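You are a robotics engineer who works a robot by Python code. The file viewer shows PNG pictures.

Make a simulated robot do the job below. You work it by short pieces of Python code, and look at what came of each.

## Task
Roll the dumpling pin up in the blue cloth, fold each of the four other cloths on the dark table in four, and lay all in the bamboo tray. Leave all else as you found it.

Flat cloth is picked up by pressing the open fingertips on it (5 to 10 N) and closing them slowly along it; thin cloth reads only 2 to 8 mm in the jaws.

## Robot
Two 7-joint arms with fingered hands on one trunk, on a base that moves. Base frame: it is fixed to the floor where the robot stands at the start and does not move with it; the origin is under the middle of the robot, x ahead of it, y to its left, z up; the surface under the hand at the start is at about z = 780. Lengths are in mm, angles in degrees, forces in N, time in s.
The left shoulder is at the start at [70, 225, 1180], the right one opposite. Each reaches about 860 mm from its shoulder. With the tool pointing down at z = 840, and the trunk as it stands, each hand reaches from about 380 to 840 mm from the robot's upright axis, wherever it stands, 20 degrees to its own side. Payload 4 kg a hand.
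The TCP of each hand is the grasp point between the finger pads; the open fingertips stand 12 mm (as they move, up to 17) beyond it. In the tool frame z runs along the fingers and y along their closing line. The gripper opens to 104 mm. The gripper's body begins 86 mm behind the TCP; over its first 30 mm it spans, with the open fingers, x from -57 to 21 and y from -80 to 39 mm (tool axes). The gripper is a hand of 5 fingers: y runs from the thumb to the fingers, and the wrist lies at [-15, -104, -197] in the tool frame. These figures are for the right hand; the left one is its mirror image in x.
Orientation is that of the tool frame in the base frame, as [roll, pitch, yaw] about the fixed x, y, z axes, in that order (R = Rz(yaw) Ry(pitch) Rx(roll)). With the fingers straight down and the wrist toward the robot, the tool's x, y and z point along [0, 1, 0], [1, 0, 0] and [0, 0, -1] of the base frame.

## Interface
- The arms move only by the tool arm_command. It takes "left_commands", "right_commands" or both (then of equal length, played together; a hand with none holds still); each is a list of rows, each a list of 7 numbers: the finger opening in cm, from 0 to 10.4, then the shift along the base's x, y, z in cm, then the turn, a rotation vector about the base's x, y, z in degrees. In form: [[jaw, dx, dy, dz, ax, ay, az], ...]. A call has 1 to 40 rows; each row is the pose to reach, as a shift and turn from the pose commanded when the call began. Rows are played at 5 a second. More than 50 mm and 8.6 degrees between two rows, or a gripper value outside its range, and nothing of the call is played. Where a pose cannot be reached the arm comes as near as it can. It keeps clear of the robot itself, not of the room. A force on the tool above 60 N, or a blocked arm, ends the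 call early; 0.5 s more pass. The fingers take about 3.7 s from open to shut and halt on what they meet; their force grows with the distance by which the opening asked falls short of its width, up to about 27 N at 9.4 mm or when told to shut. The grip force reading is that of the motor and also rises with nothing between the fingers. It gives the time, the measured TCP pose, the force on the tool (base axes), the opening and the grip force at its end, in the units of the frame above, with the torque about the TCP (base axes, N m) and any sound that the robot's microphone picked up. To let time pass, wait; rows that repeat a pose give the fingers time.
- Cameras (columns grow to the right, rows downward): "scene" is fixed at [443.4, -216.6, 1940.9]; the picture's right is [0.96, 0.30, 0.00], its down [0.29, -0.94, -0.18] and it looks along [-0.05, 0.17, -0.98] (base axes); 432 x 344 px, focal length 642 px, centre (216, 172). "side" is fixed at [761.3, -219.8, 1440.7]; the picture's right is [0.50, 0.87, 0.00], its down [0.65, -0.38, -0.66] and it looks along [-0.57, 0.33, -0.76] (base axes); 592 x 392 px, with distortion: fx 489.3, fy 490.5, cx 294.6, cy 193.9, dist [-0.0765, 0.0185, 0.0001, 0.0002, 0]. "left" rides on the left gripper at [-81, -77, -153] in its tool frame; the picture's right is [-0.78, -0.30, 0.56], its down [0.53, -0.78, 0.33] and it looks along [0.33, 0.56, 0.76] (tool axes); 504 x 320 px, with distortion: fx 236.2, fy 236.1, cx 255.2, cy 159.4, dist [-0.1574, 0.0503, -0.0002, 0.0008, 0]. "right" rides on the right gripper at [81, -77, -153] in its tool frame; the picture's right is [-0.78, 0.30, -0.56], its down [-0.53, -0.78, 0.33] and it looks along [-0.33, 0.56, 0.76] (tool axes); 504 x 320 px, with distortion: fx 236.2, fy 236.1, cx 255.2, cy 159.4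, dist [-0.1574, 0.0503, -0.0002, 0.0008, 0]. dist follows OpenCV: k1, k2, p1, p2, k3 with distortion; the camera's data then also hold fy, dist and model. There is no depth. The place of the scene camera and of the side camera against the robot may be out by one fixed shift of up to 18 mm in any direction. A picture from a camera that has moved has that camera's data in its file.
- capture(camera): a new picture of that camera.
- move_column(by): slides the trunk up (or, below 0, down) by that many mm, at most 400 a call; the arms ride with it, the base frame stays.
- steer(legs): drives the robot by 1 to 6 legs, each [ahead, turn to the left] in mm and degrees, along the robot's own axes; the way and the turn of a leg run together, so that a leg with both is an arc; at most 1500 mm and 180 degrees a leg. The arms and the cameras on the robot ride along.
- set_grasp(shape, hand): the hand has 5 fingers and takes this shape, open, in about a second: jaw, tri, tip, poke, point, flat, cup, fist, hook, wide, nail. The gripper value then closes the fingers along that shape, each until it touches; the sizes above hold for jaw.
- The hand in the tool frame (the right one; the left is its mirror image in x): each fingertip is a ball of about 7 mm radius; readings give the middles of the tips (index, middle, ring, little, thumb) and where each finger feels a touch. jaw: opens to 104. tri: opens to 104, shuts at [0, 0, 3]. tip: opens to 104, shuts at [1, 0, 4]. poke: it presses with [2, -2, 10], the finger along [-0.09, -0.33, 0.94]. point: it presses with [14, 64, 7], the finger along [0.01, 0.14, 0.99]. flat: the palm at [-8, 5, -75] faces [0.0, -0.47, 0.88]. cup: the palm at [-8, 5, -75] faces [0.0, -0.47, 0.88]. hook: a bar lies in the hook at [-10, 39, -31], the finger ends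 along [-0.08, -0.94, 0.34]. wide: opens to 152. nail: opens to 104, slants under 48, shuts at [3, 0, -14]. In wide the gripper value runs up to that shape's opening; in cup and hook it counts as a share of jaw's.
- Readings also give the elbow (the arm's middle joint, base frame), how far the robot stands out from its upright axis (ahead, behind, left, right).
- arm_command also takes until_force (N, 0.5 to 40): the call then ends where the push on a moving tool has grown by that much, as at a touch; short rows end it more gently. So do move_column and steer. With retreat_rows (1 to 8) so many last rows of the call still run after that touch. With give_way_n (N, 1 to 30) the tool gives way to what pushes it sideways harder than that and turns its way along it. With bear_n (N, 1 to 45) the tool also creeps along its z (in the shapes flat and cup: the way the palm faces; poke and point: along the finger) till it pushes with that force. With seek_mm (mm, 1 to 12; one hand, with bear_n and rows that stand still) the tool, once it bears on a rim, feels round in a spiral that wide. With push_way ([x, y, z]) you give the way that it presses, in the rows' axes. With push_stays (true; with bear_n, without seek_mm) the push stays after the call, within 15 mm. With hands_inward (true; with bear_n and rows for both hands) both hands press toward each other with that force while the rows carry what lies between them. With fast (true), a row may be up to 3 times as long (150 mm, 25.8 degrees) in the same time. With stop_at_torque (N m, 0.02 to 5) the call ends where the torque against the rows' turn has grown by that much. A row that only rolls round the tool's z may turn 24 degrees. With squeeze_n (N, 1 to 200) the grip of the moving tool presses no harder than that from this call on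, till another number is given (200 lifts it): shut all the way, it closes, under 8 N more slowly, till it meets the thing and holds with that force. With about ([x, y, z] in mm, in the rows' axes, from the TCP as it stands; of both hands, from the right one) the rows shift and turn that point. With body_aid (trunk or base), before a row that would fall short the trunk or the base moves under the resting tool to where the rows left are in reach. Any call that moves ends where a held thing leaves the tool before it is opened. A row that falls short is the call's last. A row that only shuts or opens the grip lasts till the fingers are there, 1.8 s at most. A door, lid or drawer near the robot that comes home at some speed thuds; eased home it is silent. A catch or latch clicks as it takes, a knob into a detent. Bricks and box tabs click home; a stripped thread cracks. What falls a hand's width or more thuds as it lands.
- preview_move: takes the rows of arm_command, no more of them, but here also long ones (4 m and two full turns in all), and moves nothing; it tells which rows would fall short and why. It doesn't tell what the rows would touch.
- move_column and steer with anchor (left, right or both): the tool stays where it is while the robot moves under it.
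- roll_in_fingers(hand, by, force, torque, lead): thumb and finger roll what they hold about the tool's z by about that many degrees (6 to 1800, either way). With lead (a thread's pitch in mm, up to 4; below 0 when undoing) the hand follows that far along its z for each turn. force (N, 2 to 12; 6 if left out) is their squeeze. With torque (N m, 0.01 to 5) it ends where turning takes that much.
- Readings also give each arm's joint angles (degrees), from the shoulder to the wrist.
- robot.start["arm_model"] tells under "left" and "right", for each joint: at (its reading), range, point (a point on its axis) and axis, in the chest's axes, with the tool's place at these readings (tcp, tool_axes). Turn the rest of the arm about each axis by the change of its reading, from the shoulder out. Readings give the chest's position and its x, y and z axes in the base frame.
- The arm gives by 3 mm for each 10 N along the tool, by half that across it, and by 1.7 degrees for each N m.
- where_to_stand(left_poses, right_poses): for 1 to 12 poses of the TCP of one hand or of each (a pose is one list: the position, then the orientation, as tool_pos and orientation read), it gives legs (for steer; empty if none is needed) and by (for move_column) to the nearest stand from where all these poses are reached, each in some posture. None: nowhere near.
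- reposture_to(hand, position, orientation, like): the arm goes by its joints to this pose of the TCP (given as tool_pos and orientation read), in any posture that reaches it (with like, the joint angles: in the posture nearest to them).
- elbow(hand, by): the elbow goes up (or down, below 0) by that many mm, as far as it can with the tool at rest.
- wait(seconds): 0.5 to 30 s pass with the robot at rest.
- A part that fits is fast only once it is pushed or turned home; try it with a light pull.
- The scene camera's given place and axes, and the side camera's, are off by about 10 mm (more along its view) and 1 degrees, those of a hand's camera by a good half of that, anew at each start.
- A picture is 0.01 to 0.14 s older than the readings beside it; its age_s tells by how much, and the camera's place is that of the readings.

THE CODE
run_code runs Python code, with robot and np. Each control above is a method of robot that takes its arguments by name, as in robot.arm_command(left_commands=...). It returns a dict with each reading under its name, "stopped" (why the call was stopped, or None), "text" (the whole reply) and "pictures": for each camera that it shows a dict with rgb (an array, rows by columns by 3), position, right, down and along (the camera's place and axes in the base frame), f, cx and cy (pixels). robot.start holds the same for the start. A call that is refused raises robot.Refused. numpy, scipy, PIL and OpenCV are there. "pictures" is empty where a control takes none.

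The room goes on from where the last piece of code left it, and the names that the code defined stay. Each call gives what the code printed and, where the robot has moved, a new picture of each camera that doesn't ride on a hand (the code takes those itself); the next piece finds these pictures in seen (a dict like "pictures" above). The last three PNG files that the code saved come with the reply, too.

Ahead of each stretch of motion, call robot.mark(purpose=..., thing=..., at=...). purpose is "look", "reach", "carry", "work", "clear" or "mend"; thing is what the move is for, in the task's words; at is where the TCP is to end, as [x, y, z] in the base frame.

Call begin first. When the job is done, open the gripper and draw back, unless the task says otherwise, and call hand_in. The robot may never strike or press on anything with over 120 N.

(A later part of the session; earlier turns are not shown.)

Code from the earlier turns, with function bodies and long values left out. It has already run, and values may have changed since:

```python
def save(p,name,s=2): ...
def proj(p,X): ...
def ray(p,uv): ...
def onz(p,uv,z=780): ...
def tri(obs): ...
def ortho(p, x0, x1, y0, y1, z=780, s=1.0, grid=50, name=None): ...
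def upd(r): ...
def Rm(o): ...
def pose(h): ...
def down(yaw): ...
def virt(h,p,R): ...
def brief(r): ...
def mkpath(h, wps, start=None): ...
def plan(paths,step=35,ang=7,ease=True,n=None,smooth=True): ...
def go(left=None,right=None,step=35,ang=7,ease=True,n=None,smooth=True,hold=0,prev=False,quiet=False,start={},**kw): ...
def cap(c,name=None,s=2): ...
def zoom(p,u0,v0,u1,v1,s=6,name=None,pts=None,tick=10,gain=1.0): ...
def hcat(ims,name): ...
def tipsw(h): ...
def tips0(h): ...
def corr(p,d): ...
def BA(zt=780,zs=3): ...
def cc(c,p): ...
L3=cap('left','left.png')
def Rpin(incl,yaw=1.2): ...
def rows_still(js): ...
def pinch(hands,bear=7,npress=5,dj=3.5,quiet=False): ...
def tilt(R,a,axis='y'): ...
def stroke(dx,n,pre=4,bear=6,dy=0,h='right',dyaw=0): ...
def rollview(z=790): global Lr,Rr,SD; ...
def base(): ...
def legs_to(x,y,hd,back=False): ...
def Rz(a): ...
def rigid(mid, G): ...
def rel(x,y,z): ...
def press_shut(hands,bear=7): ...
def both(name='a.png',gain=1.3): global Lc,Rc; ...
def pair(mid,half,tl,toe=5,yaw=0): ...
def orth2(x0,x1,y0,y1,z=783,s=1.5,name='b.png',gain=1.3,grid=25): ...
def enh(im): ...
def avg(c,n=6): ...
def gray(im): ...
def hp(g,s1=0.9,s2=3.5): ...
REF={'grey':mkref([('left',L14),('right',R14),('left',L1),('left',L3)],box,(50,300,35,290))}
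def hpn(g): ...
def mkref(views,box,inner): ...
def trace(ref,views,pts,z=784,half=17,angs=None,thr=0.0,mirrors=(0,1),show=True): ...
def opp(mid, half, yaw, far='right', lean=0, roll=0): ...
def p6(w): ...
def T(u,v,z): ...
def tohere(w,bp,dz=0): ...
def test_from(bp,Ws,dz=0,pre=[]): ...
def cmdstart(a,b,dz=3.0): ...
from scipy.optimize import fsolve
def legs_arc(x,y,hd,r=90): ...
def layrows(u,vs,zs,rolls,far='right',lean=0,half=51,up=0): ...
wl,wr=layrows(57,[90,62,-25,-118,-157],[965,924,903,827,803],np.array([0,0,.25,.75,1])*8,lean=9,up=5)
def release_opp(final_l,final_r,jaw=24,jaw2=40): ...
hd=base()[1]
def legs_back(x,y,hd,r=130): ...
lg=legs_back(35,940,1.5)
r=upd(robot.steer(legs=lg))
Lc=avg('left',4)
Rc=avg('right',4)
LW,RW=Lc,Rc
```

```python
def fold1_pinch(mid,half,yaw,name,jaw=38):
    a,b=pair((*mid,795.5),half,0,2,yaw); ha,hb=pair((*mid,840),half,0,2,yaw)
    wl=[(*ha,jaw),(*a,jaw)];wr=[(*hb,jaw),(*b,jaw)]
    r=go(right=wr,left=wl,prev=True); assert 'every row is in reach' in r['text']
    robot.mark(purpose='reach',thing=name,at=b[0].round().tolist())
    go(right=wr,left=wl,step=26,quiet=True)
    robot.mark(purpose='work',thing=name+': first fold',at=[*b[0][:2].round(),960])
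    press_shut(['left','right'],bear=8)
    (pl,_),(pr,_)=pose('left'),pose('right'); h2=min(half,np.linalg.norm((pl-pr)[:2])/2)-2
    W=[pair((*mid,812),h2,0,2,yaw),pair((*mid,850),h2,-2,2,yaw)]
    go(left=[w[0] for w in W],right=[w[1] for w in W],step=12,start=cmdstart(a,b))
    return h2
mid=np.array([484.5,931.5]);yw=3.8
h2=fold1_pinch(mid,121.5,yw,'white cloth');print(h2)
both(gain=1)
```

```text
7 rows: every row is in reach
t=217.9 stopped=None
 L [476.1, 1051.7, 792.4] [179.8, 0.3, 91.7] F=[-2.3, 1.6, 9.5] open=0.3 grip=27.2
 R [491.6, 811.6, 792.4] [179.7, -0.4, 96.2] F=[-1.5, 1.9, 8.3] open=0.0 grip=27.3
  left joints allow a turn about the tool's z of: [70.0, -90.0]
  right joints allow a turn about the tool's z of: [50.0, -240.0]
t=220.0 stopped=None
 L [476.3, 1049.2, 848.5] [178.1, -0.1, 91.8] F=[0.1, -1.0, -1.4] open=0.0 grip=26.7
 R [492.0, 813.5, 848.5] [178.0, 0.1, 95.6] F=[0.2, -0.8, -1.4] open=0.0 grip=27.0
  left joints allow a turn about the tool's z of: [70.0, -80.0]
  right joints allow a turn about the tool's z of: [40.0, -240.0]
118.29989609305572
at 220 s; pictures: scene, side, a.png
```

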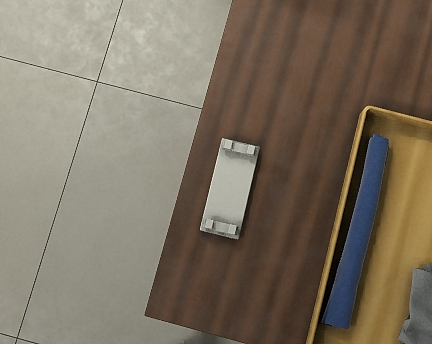

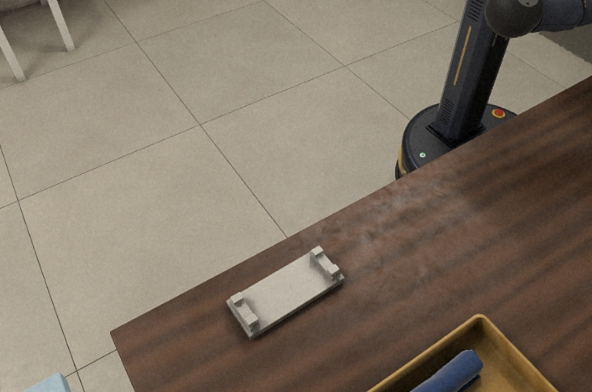

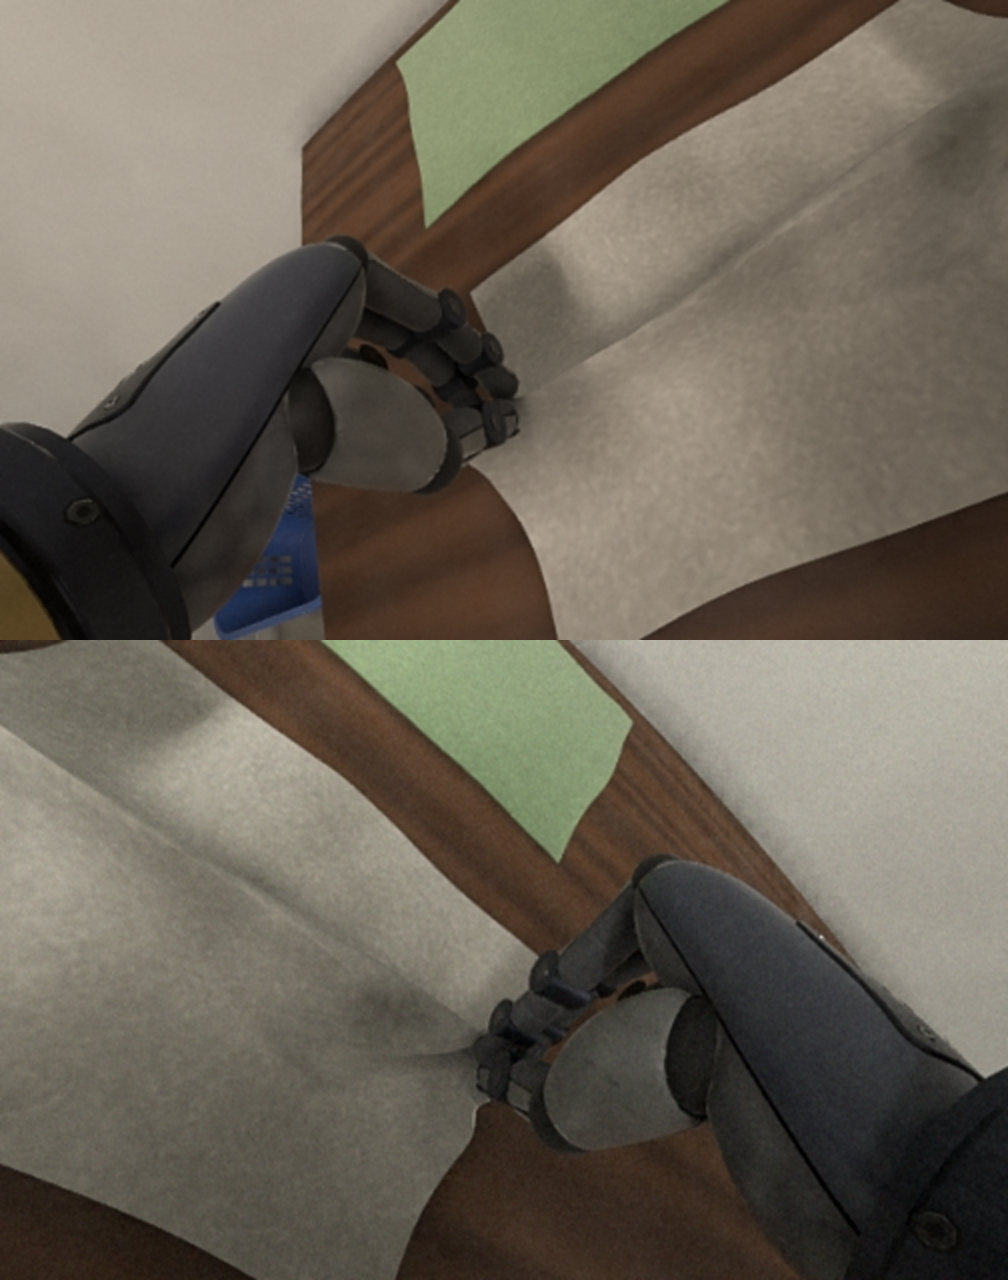

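```python
def along(mid,yaw,dx,z): return np.r_[np.array(mid)+Rz(yaw).apply([dx,0,0])[:2],z]
W=[pair(along(mid,yw,dx,z),h2,tl,2,yw) for dx,z,tl in[(5,930,-5),(60,968,-8),(160,962,-10)]]
go(left=[w[0] for w in W],right=[w[1] for w in W],step=20)
both(gain=1)
```

```text
t=223.5 stopped=None
 L [636.4, 1059.7, 962.1] [169.8, -0.1, 91.9] F=[-1.2, 1.5, -0.3] open=0.0 grip=26.9
 R [652.7, 824.1, 961.8] [170.0, 0.1, 96.2] F=[-2.0, -1.3, 1.6] open=0.0 grip=26.9
  left joints allow a turn about the tool's z of: [210.0, -120.0]
  right joints allow a turn about the tool's z of: [120.0, -200.0]
at 224 s; pictures: scene, side, a.png
```

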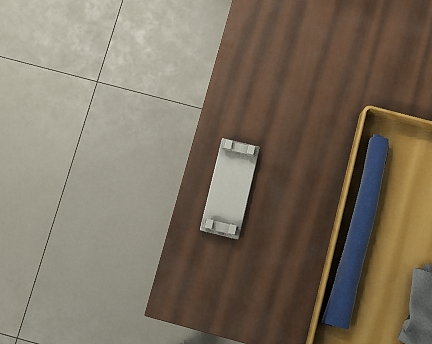

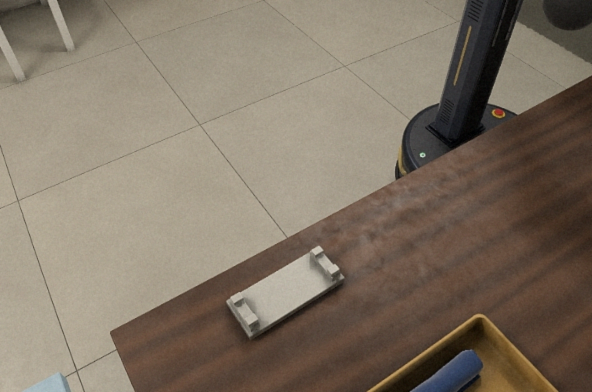

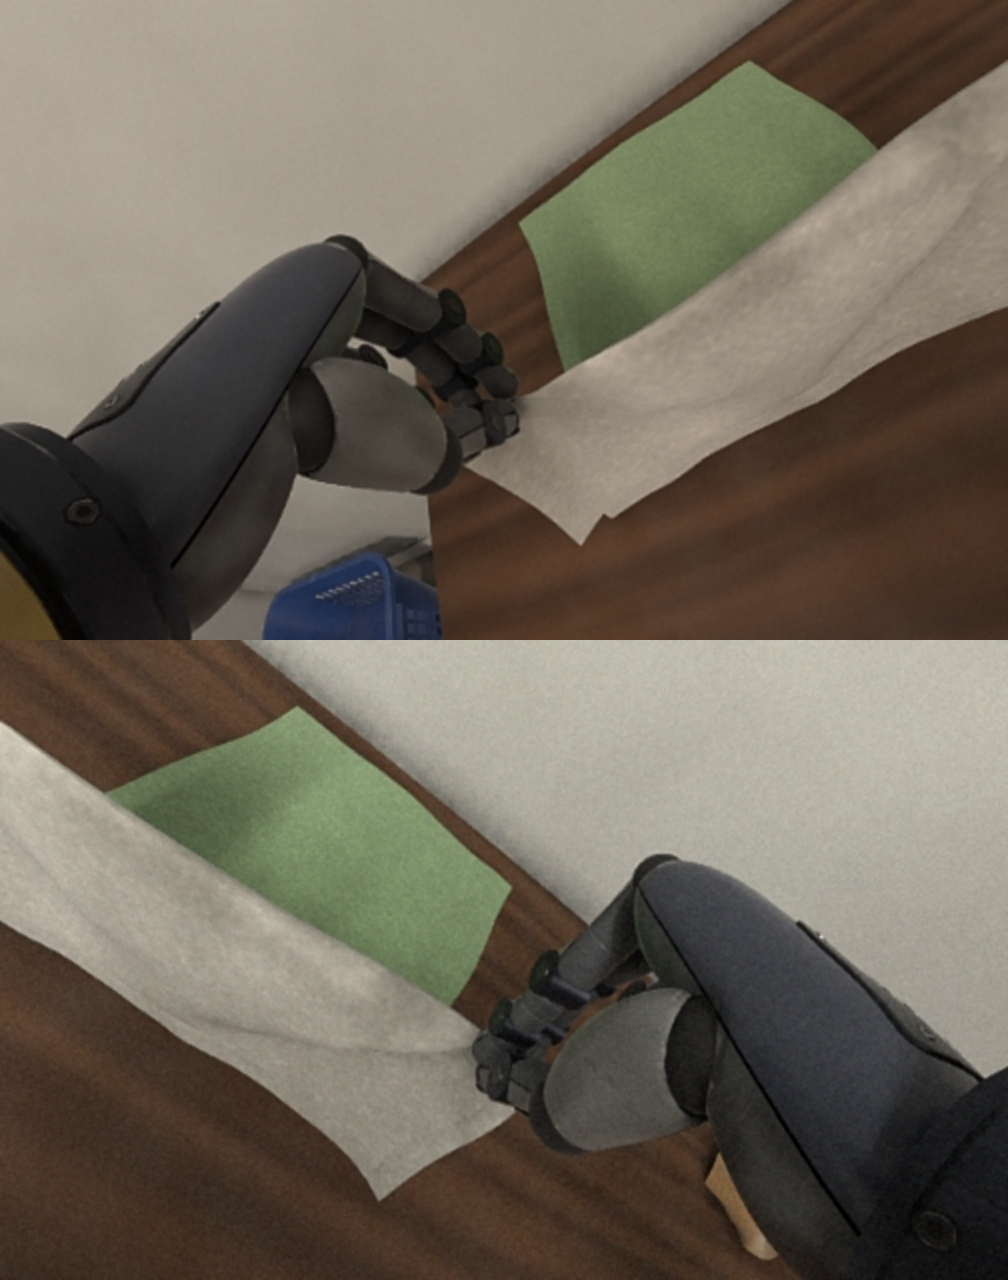

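```python
def fold1_lay(mid,yw,h2,x_from,x_to,name):
    d=x_to
    W=[pair(along(mid,yw,dx,z),h2+e,tl,2,yw) for dx,z,tl,e in[(x_from-25,922,-13,.5),(d+125,897,-18,1),(d+35,820,-26,1.5),(d,799,-30,1.5)]]
    wl=[w[0] for w in W];wr=[w[1] for w in W]
    r=go(right=wr,left=wl,prev=True); assert 'every row is in reach' in r['text']
    robot.mark(purpose='work',thing=name+': first fold',at=wr[-1][0].round().tolist())
    go(right=wr,left=wl,step=17)
    (pl,Rl),(pr,Rr)=pose('left'),pose('right'); m=(pl+pr)/2; G=Rz(yw)
    fl=np.r_[m[:2],940]+G.apply([40,130,0]); fr=np.r_[m[:2],940]+G.apply([40,-130,0])
    robot.mark(purpose='clear',thing=name,at=fr.round().tolist())
    go(left=[(pl+[0,0,5],None,24)],right=[(pr+[0,0,5],None,24)],n=2,hold=2,ease=False,quiet=True)
    wl=[(pl+[-8,4,40],G*tilt(down(84),-24),36),(fl,G*down(50),36)]
    wr=[(pr+[-8,-4,40],G*tilt(down(96),-24),36),(fr,G*down(130),36)]
    go(right=wr,left=wl,step=22,ang=6)
fold1_lay(mid,yw,h2,160,-40,'white cloth')
Lc=avg('left',4);Rc=avg('right',4)
orth2(400,660,730,1130,s=1.5,gain=1)
hcat([enh(zoom(Lc,255,25,440,290,3.2,tick=20)),enh(zoom(Rc,60,15,255,280,3.2,tick=20))],'a.png')
```

```text
9 rows: every row is in reach
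t=229.7 stopped=None
 L [436.6, 1048.4, 799.3] [150.1, -1.2, 92.1] F=[-0.3, 3.2, -1.3] open=0.0 grip=26.6
 R [451.7, 809.4, 799.2] [150.0, 1.0, 95.4] F=[0.0, -0.1, 1.3] open=0.0 grip=27.3
  left joints allow a turn about the tool's z of: [110.0, -90.0]
  right joints allow a turn about the tool's z of: [110.0, -110.0]
t=233.4 stopped=None
 L [476.1, 1060.6, 940.6] [179.9, 0.1, 53.6] F=[-0.1, 1.3, -1.0] open=35.4 grip=0.0
 R [493.5, 801.2, 941.2] [179.8, 0.3, 133.7] F=[0.5, 0.4, 0.9] open=36.3 grip=0.1
  left joints allow a turn about the tool's z of: [210.0, -120.0]
  right joints allow a turn about the tool's z of: [130.0, -200.0]
at 233 s; pictures: scene, side, b.png, a.png
```

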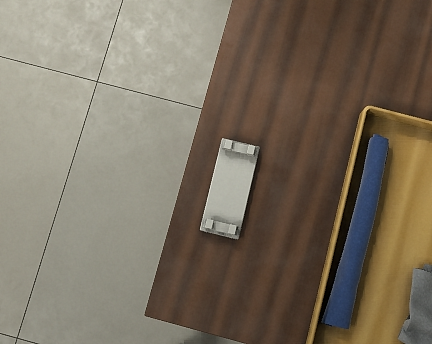

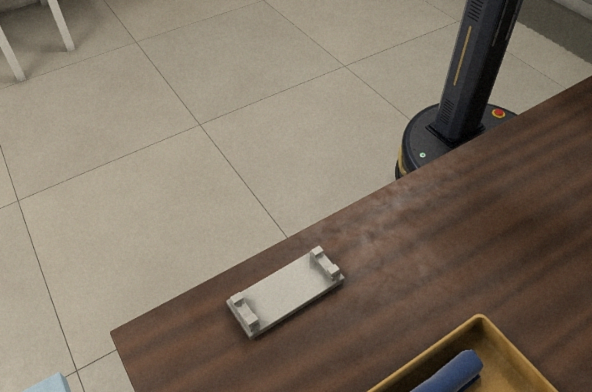

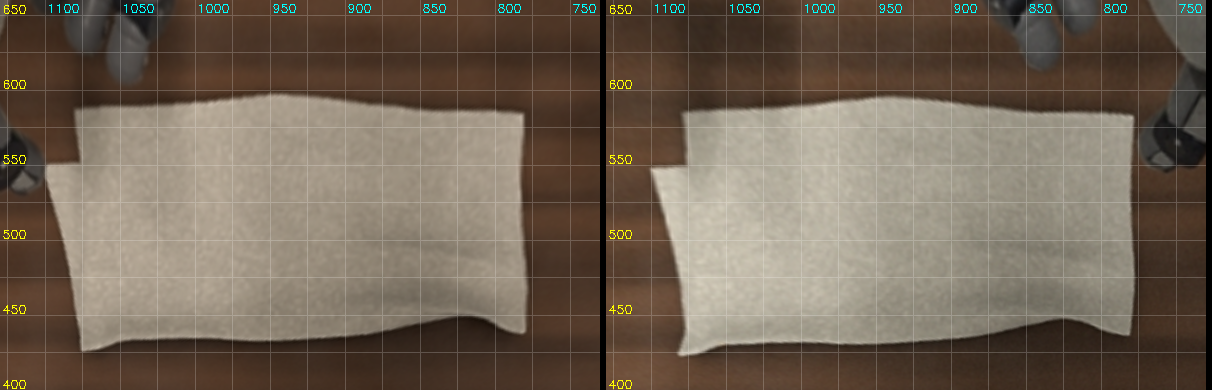

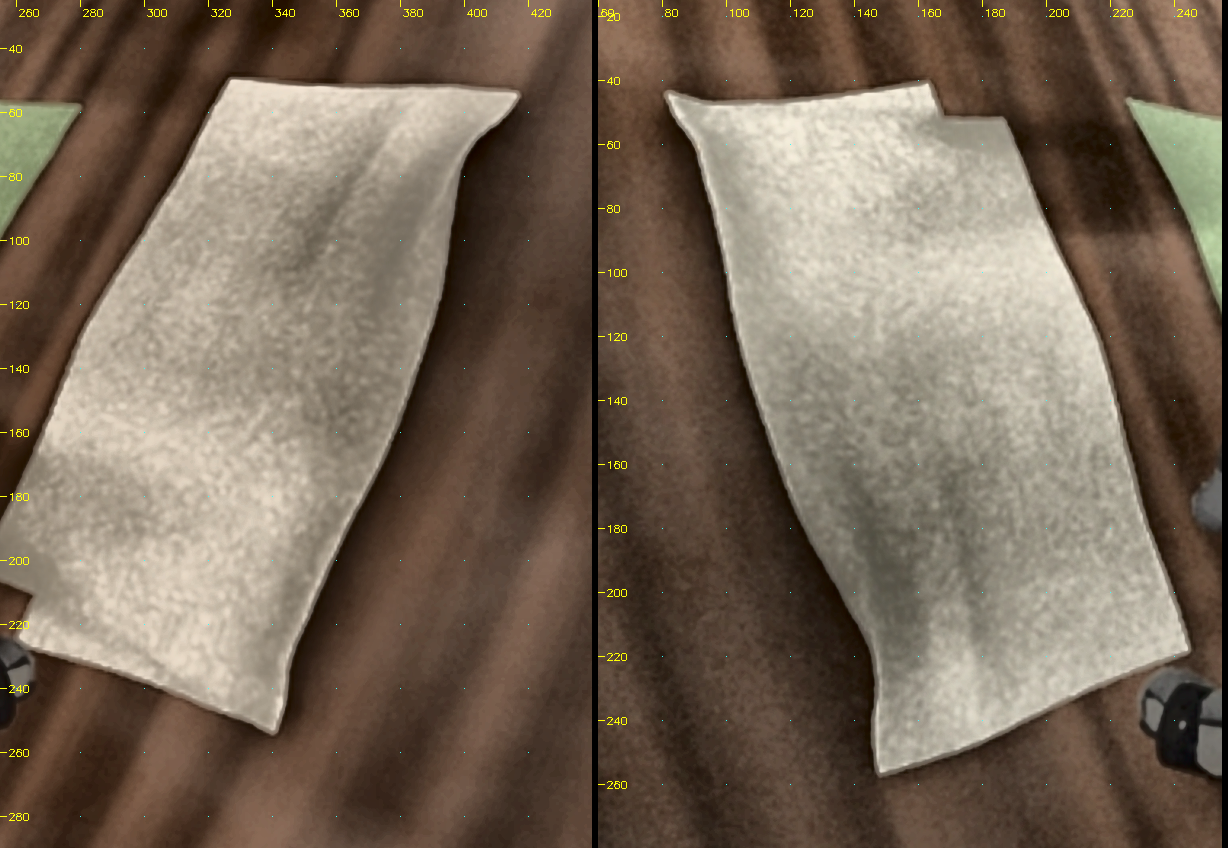

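```python
boxW=(310,660,765,1110)
REF['white']=mkref([('left',LW),('right',RW),('left',L3)],boxW,(50,180,50,200))
pts=[(x,y) for y in (1088,1060,1030,980,930,880,830,800) for x in (460,500,535,570)]
trace(REF['white'],[('left',Lc),('right',Rc)],pts,half=13,thr=0.5,angs=np.arange(-20,21,4));
```

```text
ecc 0.9
ecc -1
(460, 1088) (0.52, 461, 1094, 0, 1, 'r')
(570, 1088) (0.51, 513, 1097, -20, 1, 'r')
(460, 1060) (0.78, 499, 1067, 0, 0, 'l')
(500, 1060) (0.7, 539, 1069, 4, 0, 'l')
(535, 1060) (0.71, 574, 1071, 4, 0, 'l')
(570, 1060) (0.8, 610, 1073, 0, 0, 'l')
(460, 1030) (0.84, 500, 1037, 4, 0, 'l')
(500, 1030) (0.95, 541, 1039, 4, 0, 'l')
(535, 1030) (0.94, 576, 1041, 4, 0, 'l')
(570, 1030) (0.89, 612, 1043, 4, 0, 'l')
(460, 980) (0.87, 503, 985, 4, 0, 'l')
(500, 980) (0.88, 544, 988, 4, 0, 'l')
(535, 980) (0.92, 579, 991, 4, 0, 'l')
(570, 980) (0.87, 614, 993, 4, 0, 'l')
(460, 930) (0.86, 505, 935, 4, 0, 'l')
(500, 930) (0.9, 546, 938, 4, 0, 'l')
(535, 930) (0.9, 582, 940, 4, 0, 'l')
(570, 930) (0.8, 619, 945, 4, 0, 'r')
(460, 880) (0.59, 508, 886, 8, 0, 'r')
(500, 880) (0.74, 550, 889, 4, 0, 'r')
(535, 880) (0.9, 586, 889, 8, 0, 'l')
(570, 880) (0.87, 621, 892, 4, 0, 'l')
(500, 830) (0.5, 466, 1014, 0, 0, 'r')
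(535, 830) (0.92, 591, 838, 4, 0, 'l')
(570, 830) (0.9, 626, 842, 8, 0, 'l')
(460, 800) (0.61, 516, 804, 12, 0, 'r')
(500, 800) (0.74, 559, 808, 4, 0, 'r')
(535, 800) (0.9, 595, 811, 4, 0, 'r')
(570, 800) (0.64, 630, 815, 8, 0, 'r')
at 233 s; pictures: none, as the robot has not moved
```

```python
robot.mark(purpose='mend',thing='white cloth: square the upper left corner',at=[568,1052,793])
RL=down(2)
wl=[((560,1054,850),down(12),26),((568,1052,795.5),RL,26)]
go(left=wl,prev=True)
go(left=wl,step=22,quiet=True)
press_shut(['left'],bear=6)
st={'left':(np.r_[568,1052,pose('left')[0][2]-2.5],RL)}
go(left=[((560,1052,820),RL),((520,1055,868),RL)],step=12,start=st)
both(gain=1)
```

```text
9 rows: every row is in reach
t=238.8 stopped=None
 L [567.1, 1051.2, 793.0] [179.8, 0.0, 2.3] F=[-0.7, 0.7, 5.3] open=0.0 grip=26.9
 R [492.5, 801.2, 941.0] [179.8, 0.4, 133.6] F=[0.3, 0.3, 1.1] open=36.3 grip=0.0
  left joints allow a turn about the tool's z of: [120.0, -20.0]
t=241.0 stopped=None
 L [519.5, 1055.0, 868.1] [179.9, 0.1, 2.4] F=[0.2, 1.5, -1.6] open=0.0 grip=27.1
 R [492.9, 801.3, 940.7] [179.8, 0.3, 133.6] F=[0.2, -0.3, 0.4] open=36.3 grip=0.1
  left joints allow a turn about the tool's z of: [140.0, -20.0]
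at 241 s; pictures: scene, side, a.png
```

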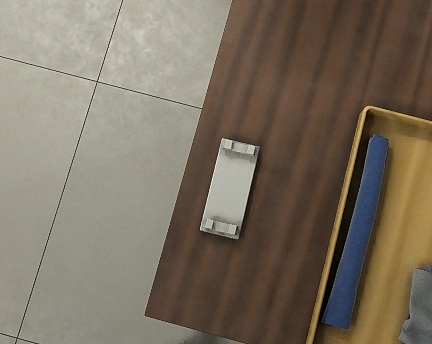

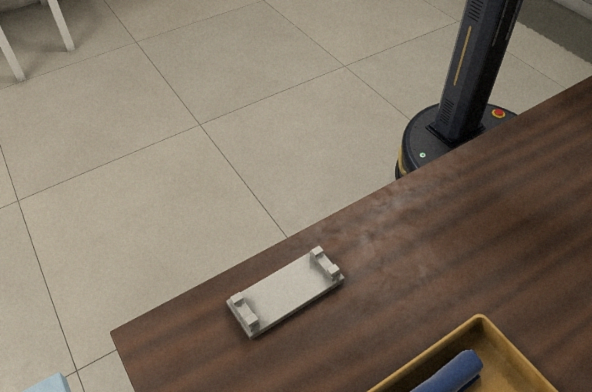

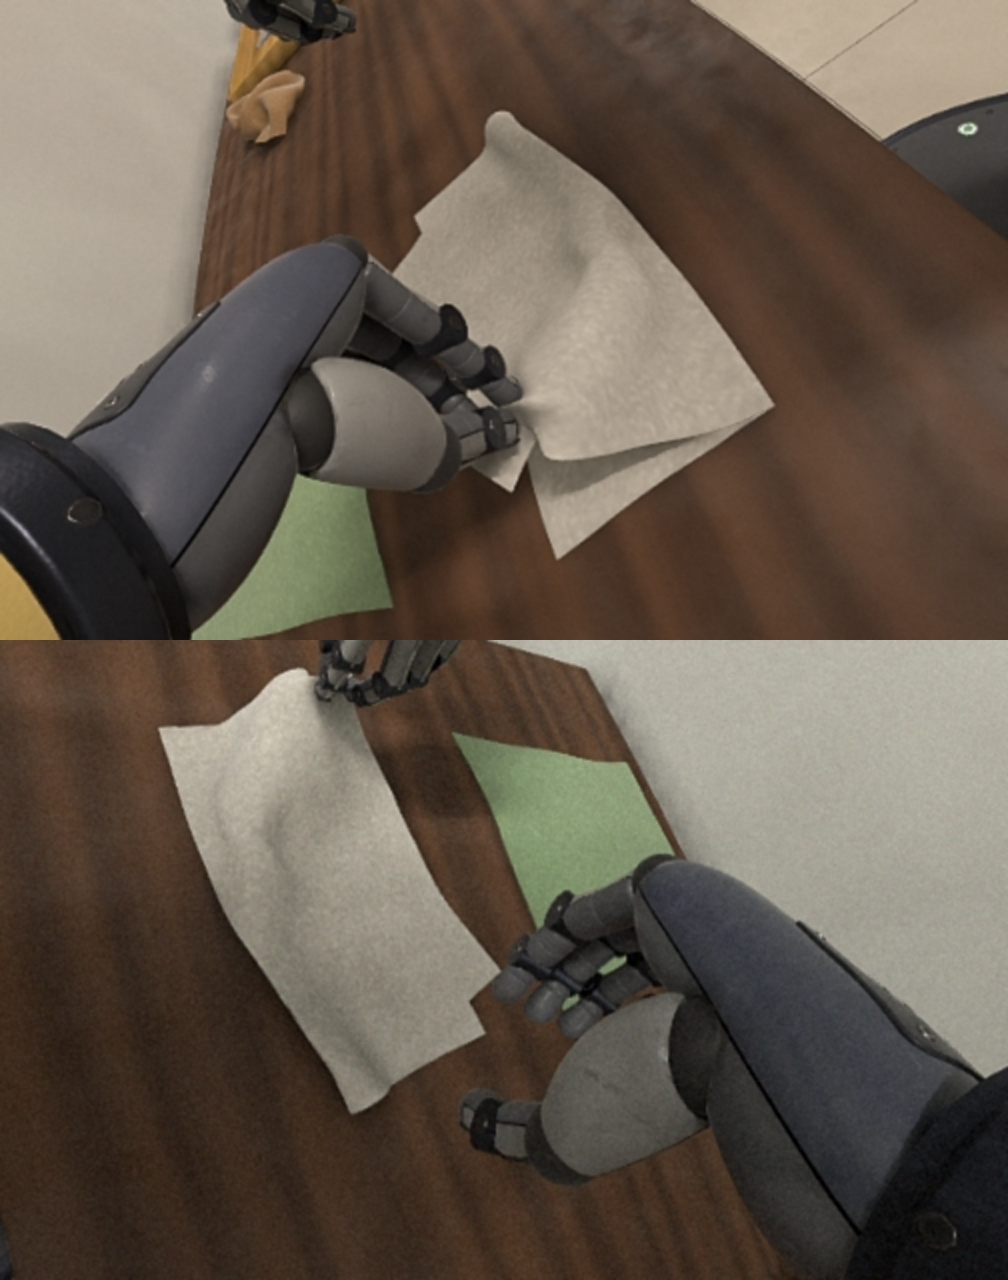

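```python
Lc=avg('left',3);Rc=avg('right',3)
orth2(380,660,730,1140,s=1.5,gain=1)
pts=[(x,y) for y in (930,880,850,820,800) for x in (480,510,540,570,590)]
trace(REF['white'],[('left',Lc),('right',Rc)],pts,half=12,thr=0.6,angs=np.arange(-20,21,4));
```

```text
(510, 930) (0.87, 556, 904, -20, 0, 'r')
(540, 930) (0.9, 582, 890, -20, 0, 'l')
(570, 930) (0.82, 614, 884, -16, 0, 'r')
(510, 880) (0.86, 536, 854, -20, 0, 'l')
(540, 880) (0.8, 566, 842, -20, 0, 'l')
(570, 880) (0.91, 595, 833, -20, 0, 'l')
(590, 880) (0.85, 615, 826, -20, 0, 'l')
(510, 850) (0.83, 528, 828, -16, 0, 'r')
(540, 850) (0.79, 557, 814, -20, 0, 'l')
(570, 850) (0.76, 588, 808, -16, 0, 'r')
(590, 800) (0.71, 616, 777, 20, 1, 'l')
at 241 s; pictures: b.png
```

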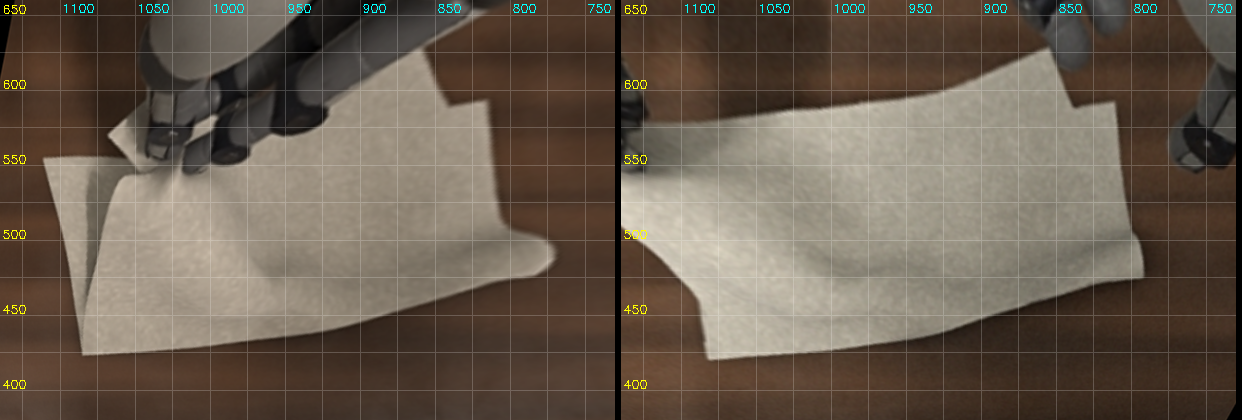

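```python
robot.mark(purpose='mend',thing='white cloth: take the upper right corner too',at=[605,876,793])
RR=down(196)
wr=[((585,860,865),down(185),26),((605,876.5,815),RR,26),((605,876.5,795.5),RR,26)]
r=go(right=wr,prev=True); assert 'every row is in reach' in r['text']
go(right=wr,step=22,quiet=True)
press_shut(['right'],bear=6)
st={'right':(np.r_[605,876.5,pose('right')[0][2]-2.5],RR)}
robot.mark(purpose='mend',thing='white cloth: lay the upper corners on the lower ones',at=[573,852,797])
wl=[((510,1058,872),down(3)),((466,1058,905),down(7))]
wr=[((590,872,830),down(194)),((496,846,905),down(187))]
r=go(right=wr,left=wl,prev=True,start=st); assert 'every row is in reach' in r['text']
go(right=wr,left=wl,step=13,start=st)
both(gain=1)
orth2(380,660,730,1140,s=1.5,gain=1)
```

```text
11 rows: every row is in reach
t=246.8 stopped=None
 L [518.9, 1054.3, 868.0] [179.8, 0.0, 2.3] F=[2.0, -2.4, -2.8] open=0.0 grip=26.3
 R [604.5, 878.7, 793.7] [179.7, 0.0, -164.1] F=[-1.8, 0.9, 7.0] open=0.0 grip=27.6
  right joints allow a turn about the tool's z of: [250.0, -60.0]
6 rows: every row is in reach
t=249.9 stopped=None
 L [466.1, 1056.9, 905.1] [-180.0, 0.0, 6.8] F=[0.0, -3.6, -2.5] open=0.0 grip=27.0
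 R [495.1, 847.5, 904.7] [179.9, 0.1, -172.7] F=[-0.4, 5.7, -0.3] open=0.0 grip=27.0
  left joints allow a turn about the tool's z of: [170.0, -170.0]
  right joints allow a turn about the tool's z of: [180.0, -150.0]
at 250 s; pictures: scene, side, a.png, b.png
```

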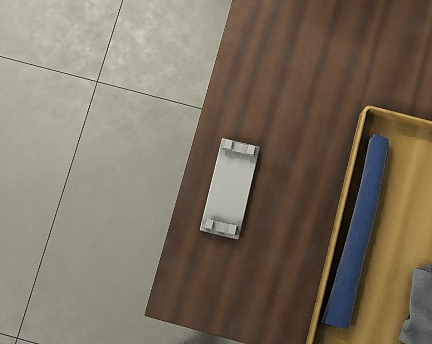

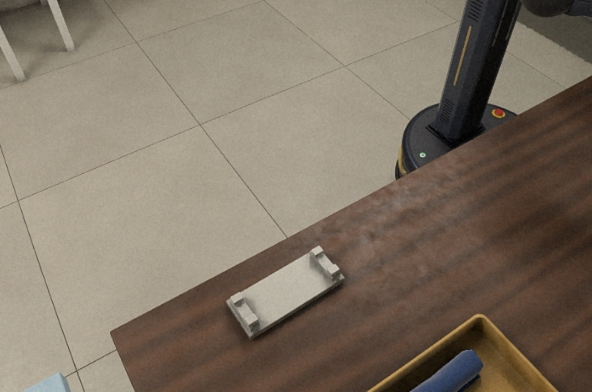

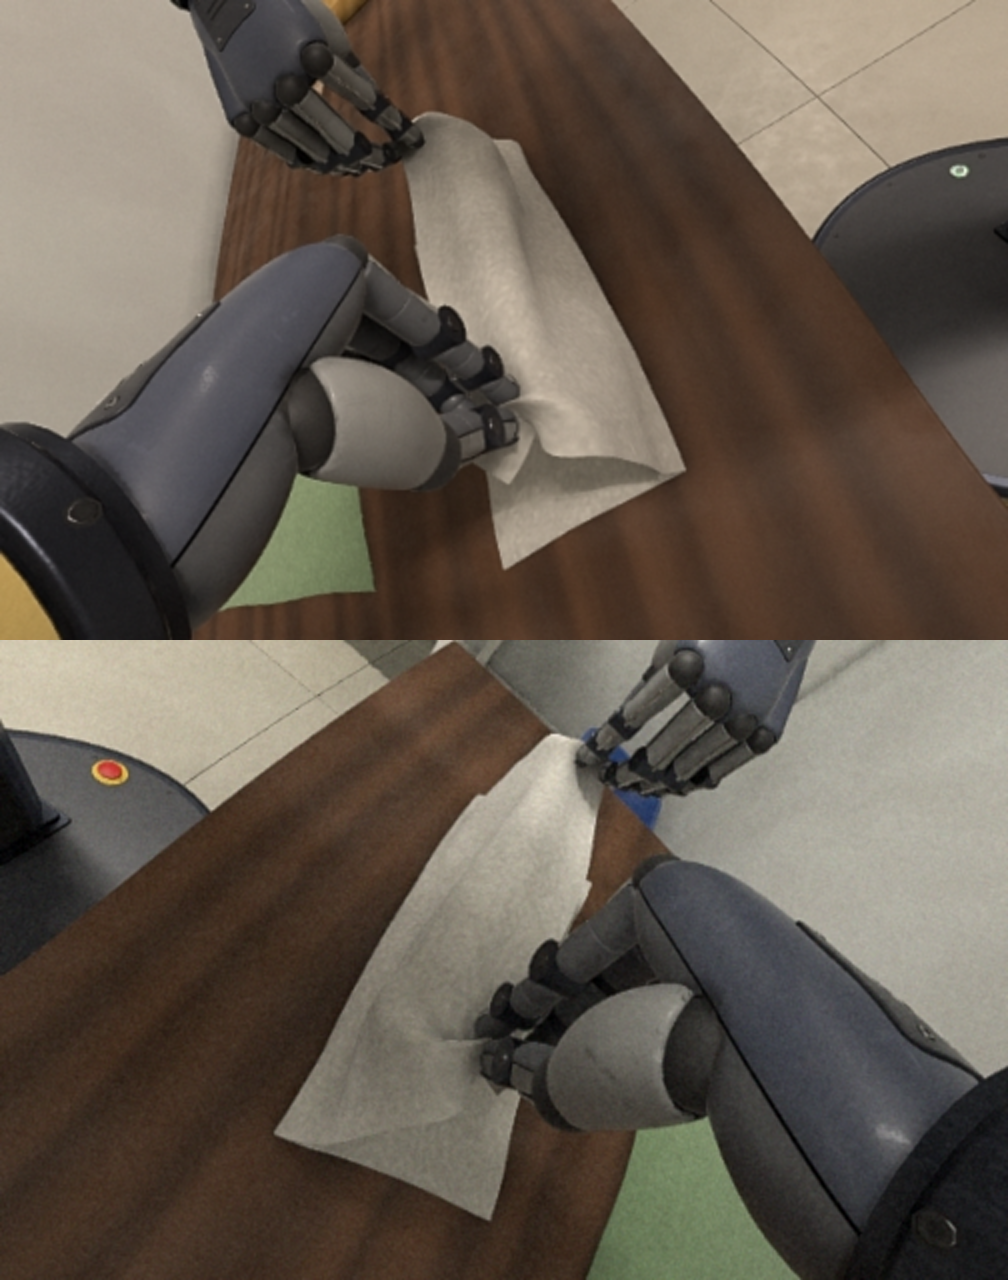

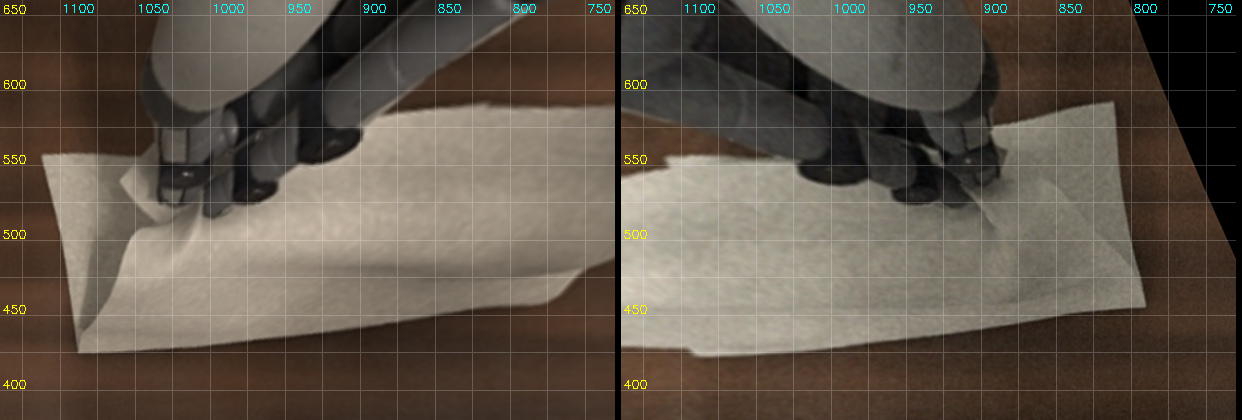

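```python
G=Rz(6.9); cm=np.array([574,962.]) # middle of the lower layer's free edge
def cpos(dx,z,h=104): 
    return (np.r_[cm,z]+G.apply([dx-3,h,0]),down(7)),(np.r_[cm,z]+G.apply([dx+3,-h,0]),down(187))
W=[cpos(dx,z) for dx,z in[(-150,900),(-150,880),(-95,872),(-45,830),(-17,798)]]
wl=[w[0] for w in W];wr=[w[1] for w in W]
r=go(right=wr,left=wl,prev=True); assert 'every row is in reach' in r['text']
go(right=wr,left=wl,step=13)
both(gain=1)
orth2(380,660,730,1140,s=1.5,gain=1)
```

```text
8 rows: every row is in reach
t=254.7 stopped=None
 L [541.8, 1063.1, 798.7] [-179.9, 0.1, 6.8] F=[-1.1, -3.1, -0.2] open=0.0 grip=26.6
 R [572.6, 856.6, 797.8] [-179.9, -0.5, -173.2] F=[-2.9, 4.6, 0.8] open=0.0 grip=26.7
  left joints allow a turn about the tool's z of: [140.0, -10.0]
  right joints allow a turn about the tool's z of: [210.0, -120.0]
at 255 s; pictures: scene, side, a.png, b.png
```

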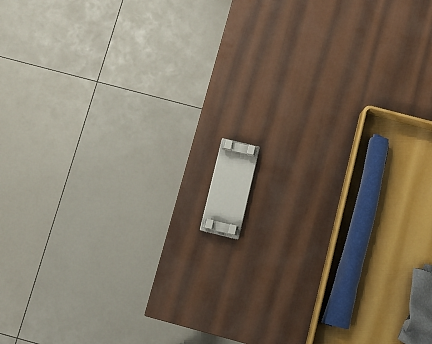

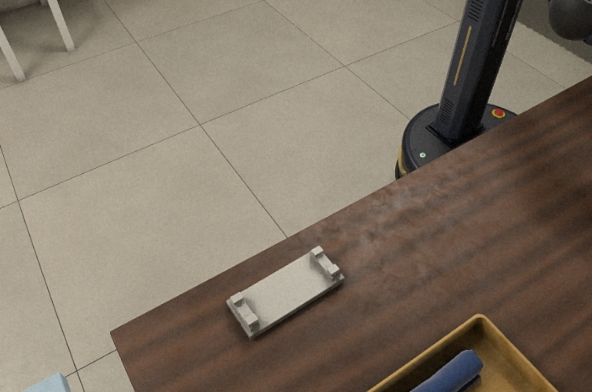

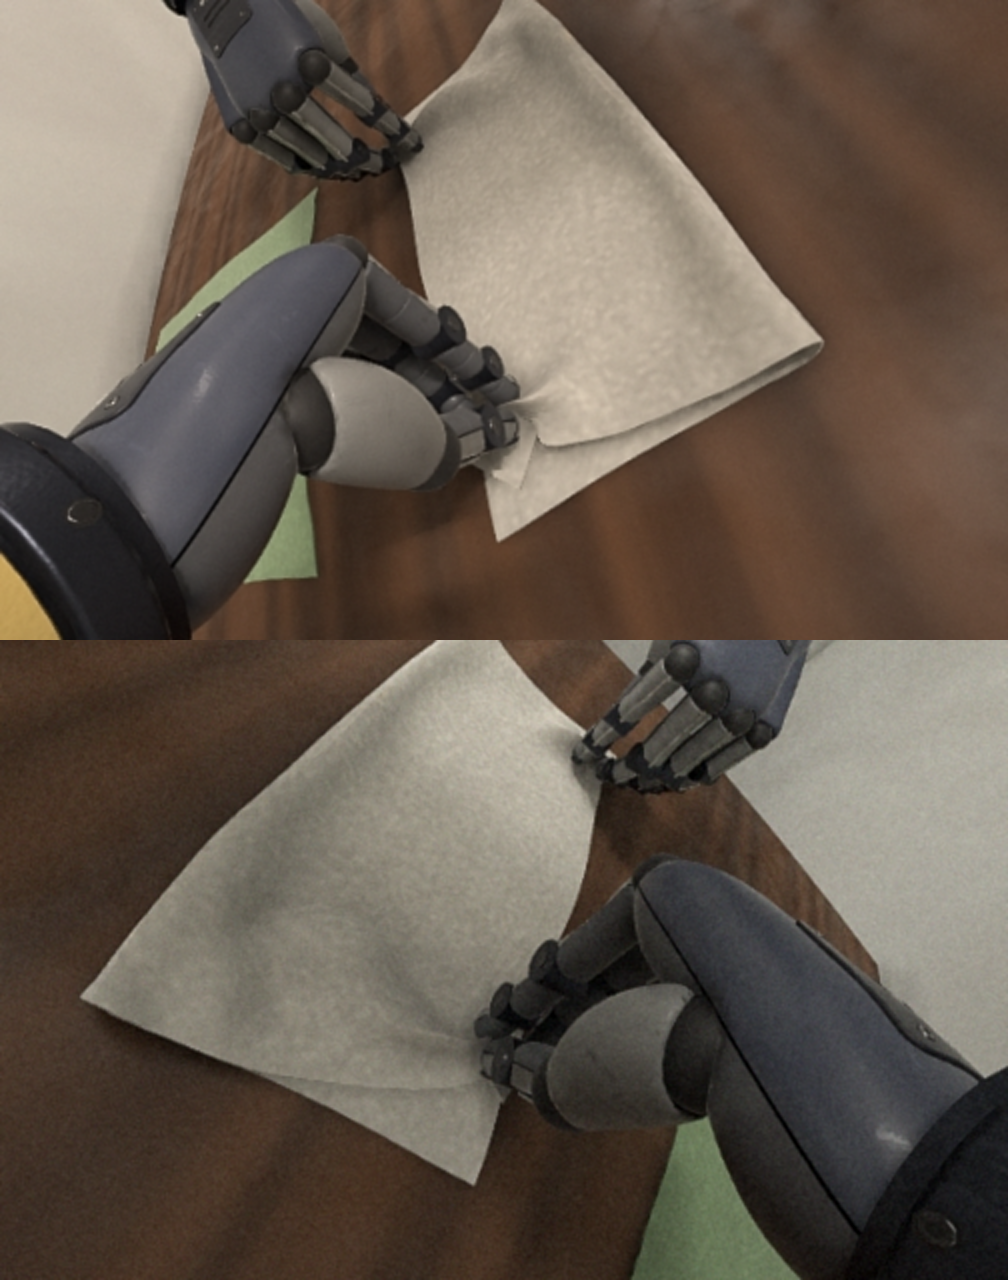

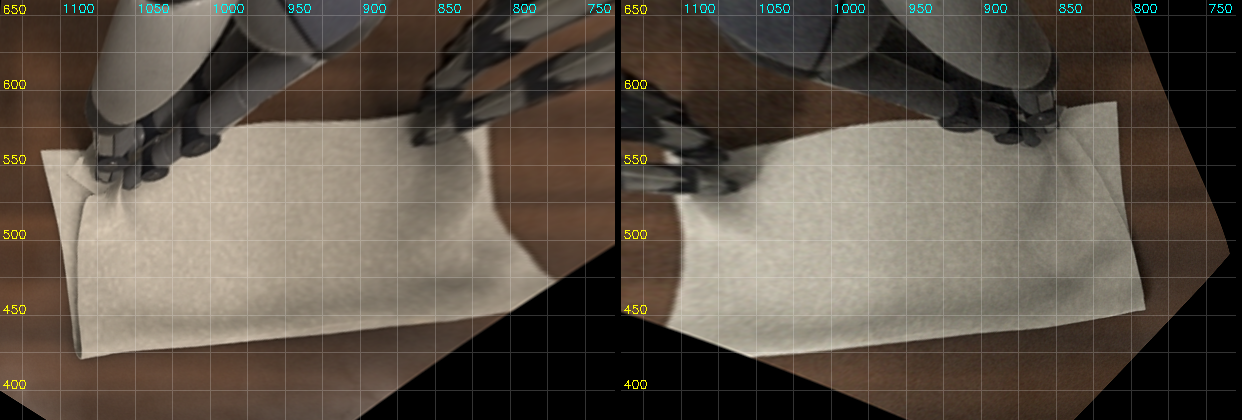

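```python
a,b=cpos(-17,796,118)
go(left=[(*a,28)],right=[(*b,28)],n=6,hold=1,ease=False,quiet=True)
robot.mark(purpose='clear',thing='white cloth',at=[500,830,940])
a2,b2=cpos(-17,825,122)
go(left=[(*a2,34),((470,1085,930),down(42),36)],right=[(*b2,34),((502,828,930),down(152),36)],step=22)
Lc=avg('left',4);Rc=avg('right',4)
orth2(380,660,750,1150,s=1.5,gain=1)
hcat([enh(zoom(Lc,255,15,460,290,3,tick=20)),enh(zoom(Rc,50,5,255,290,3,tick=20))],'a.png')
```

```text
t=258.6 stopped=None
 L [470.0, 1084.9, 929.9] [179.8, -0.2, 42.0] F=[-1.6, 0.9, -0.4] open=36.6 grip=0.0
 R [502.4, 827.8, 930.7] [179.9, 0.4, 152.0] F=[-0.5, 2.0, -1.7] open=35.4 grip=0.0
  left joints allow a turn about the tool's z of: [200.0, -130.0]
  right joints allow a turn about the tool's z of: [150.0, -180.0]
at 259 s; pictures: scene, side, b.png, a.png
```

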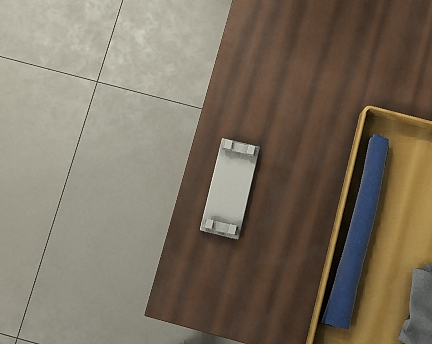

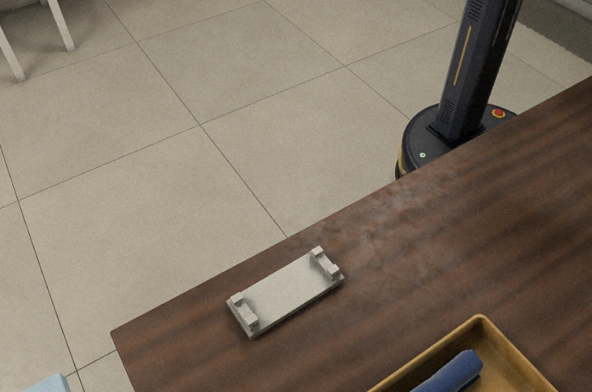

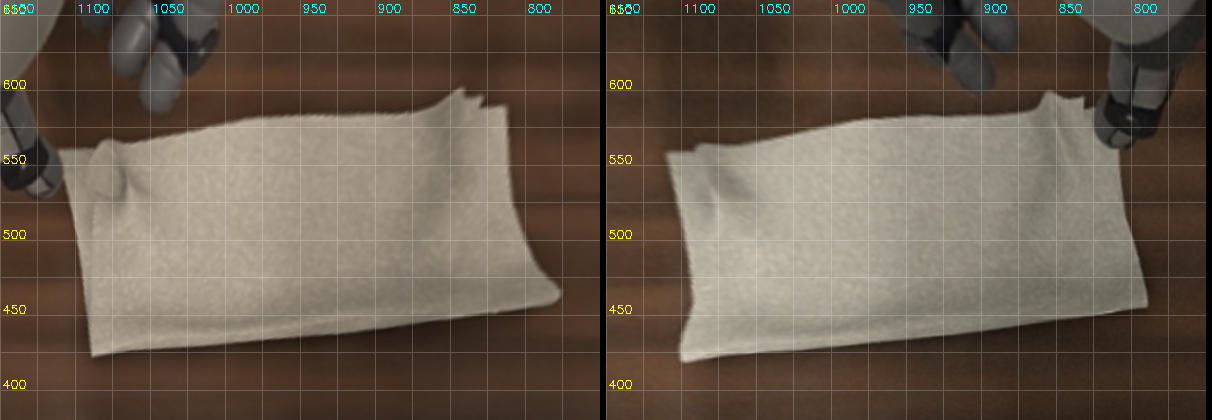

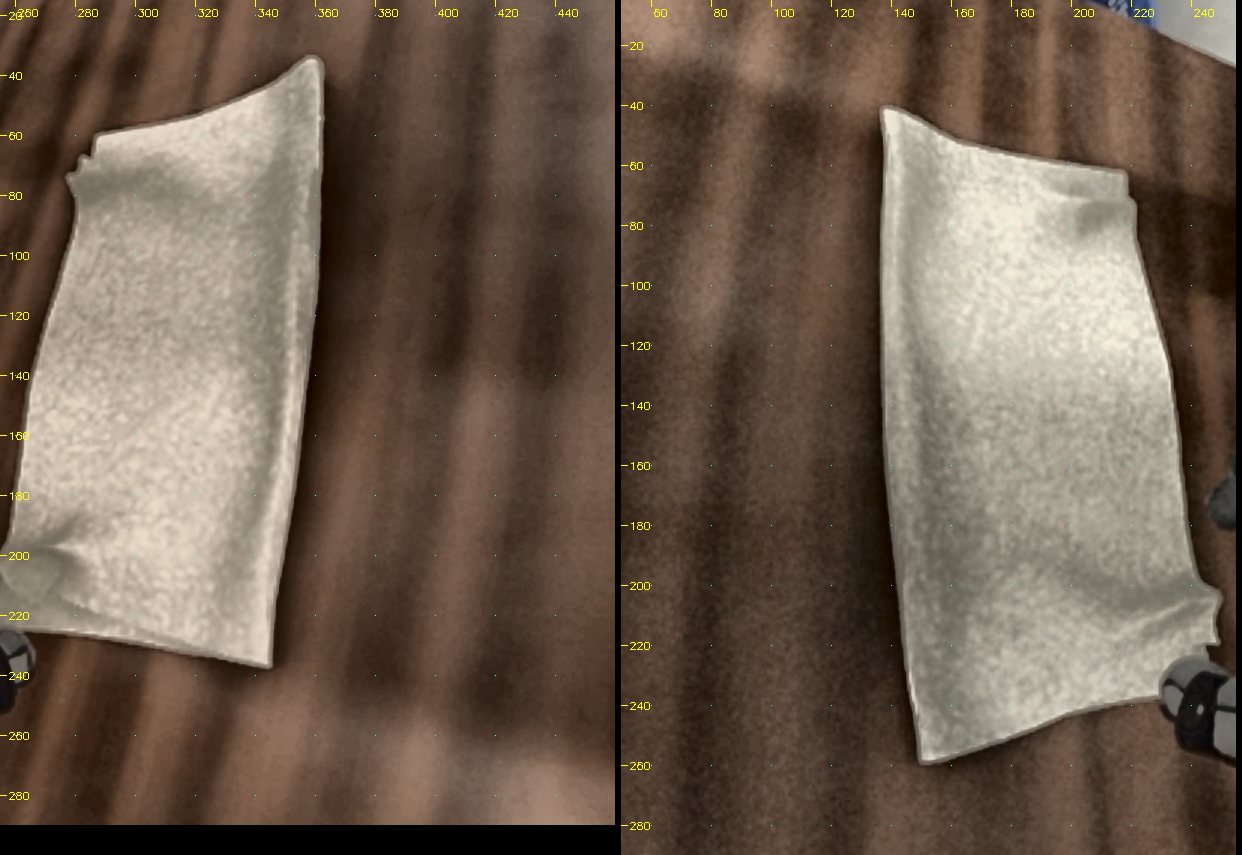

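```python
def fold2_pick(mid,yw,name,jaw=33,half=52.5):
    mid=np.array(mid,float); G=Rz(yw)
    a,b=opp((*mid,796),half,yw); ha,hb=opp((*mid,835),half,yw)
    wl=[(np.r_[a[0][:2],885]+G.apply([0,52,0]),G*down(15),jaw),(*ha,jaw),(*a,jaw)]
    wr=[(np.r_[b[0][:2],885]+G.apply([0,-55,0]),G*down(165),jaw),(*hb,jaw),(*b,jaw)]
    r=go(right=wr,left=wl,prev=True); assert 'every row is in reach' in r['text']
    robot.mark(purpose='reach',thing=name+': middle of the strip',at=b[0].round().tolist())
    go(right=wr,left=wl,step=22,ang=7,quiet=True)
    robot.mark(purpose='work',thing=name+': second fold',at=[*b[0][:2].round(),1000])
    press_shut(['left','right'],bear=8)
    W=[opp((*mid,815),half-1.5,yw),opp((*mid,850),half-1.5,yw)]
    go(left=[w[0] for w in W],right=[w[1] for w in W],step=12,start=cmdstart(a,b))
mid=np.array([508,949.]);yw=7
fold2_pick(mid,yw,'white cloth')
both(gain=1)
```

```text
8 rows: every row is in reach
t=265.3 stopped=None
 L [456.3, 941.7, 793.5] [179.9, -0.2, 7.0] F=[1.5, 0.5, 8.6] open=6.3 grip=27.4
 R [559.9, 956.5, 793.7] [-179.9, 0.0, -172.7] F=[-2.3, 1.3, 8.3] open=0.0 grip=27.6
  left joints allow a turn about the tool's z of: [0.0, 0.0]
  right joints allow a turn about the tool's z of: [90.0, -120.0]
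t=267.4 stopped=None
 L [457.0, 943.2, 848.0] [-179.7, 0.1, 7.0] F=[-1.4, 1.3, 0.5] open=3.9 grip=27.3
 R [558.4, 955.0, 847.8] [-179.7, -0.2, -172.7] F=[-0.4, 1.1, 0.2] open=0.0 grip=27.1
  left joints allow a turn about the tool's z of: [80.0, 0.0]
  right joints allow a turn about the tool's z of: [90.0, -130.0]
at 267 s; pictures: scene, side, a.png
```

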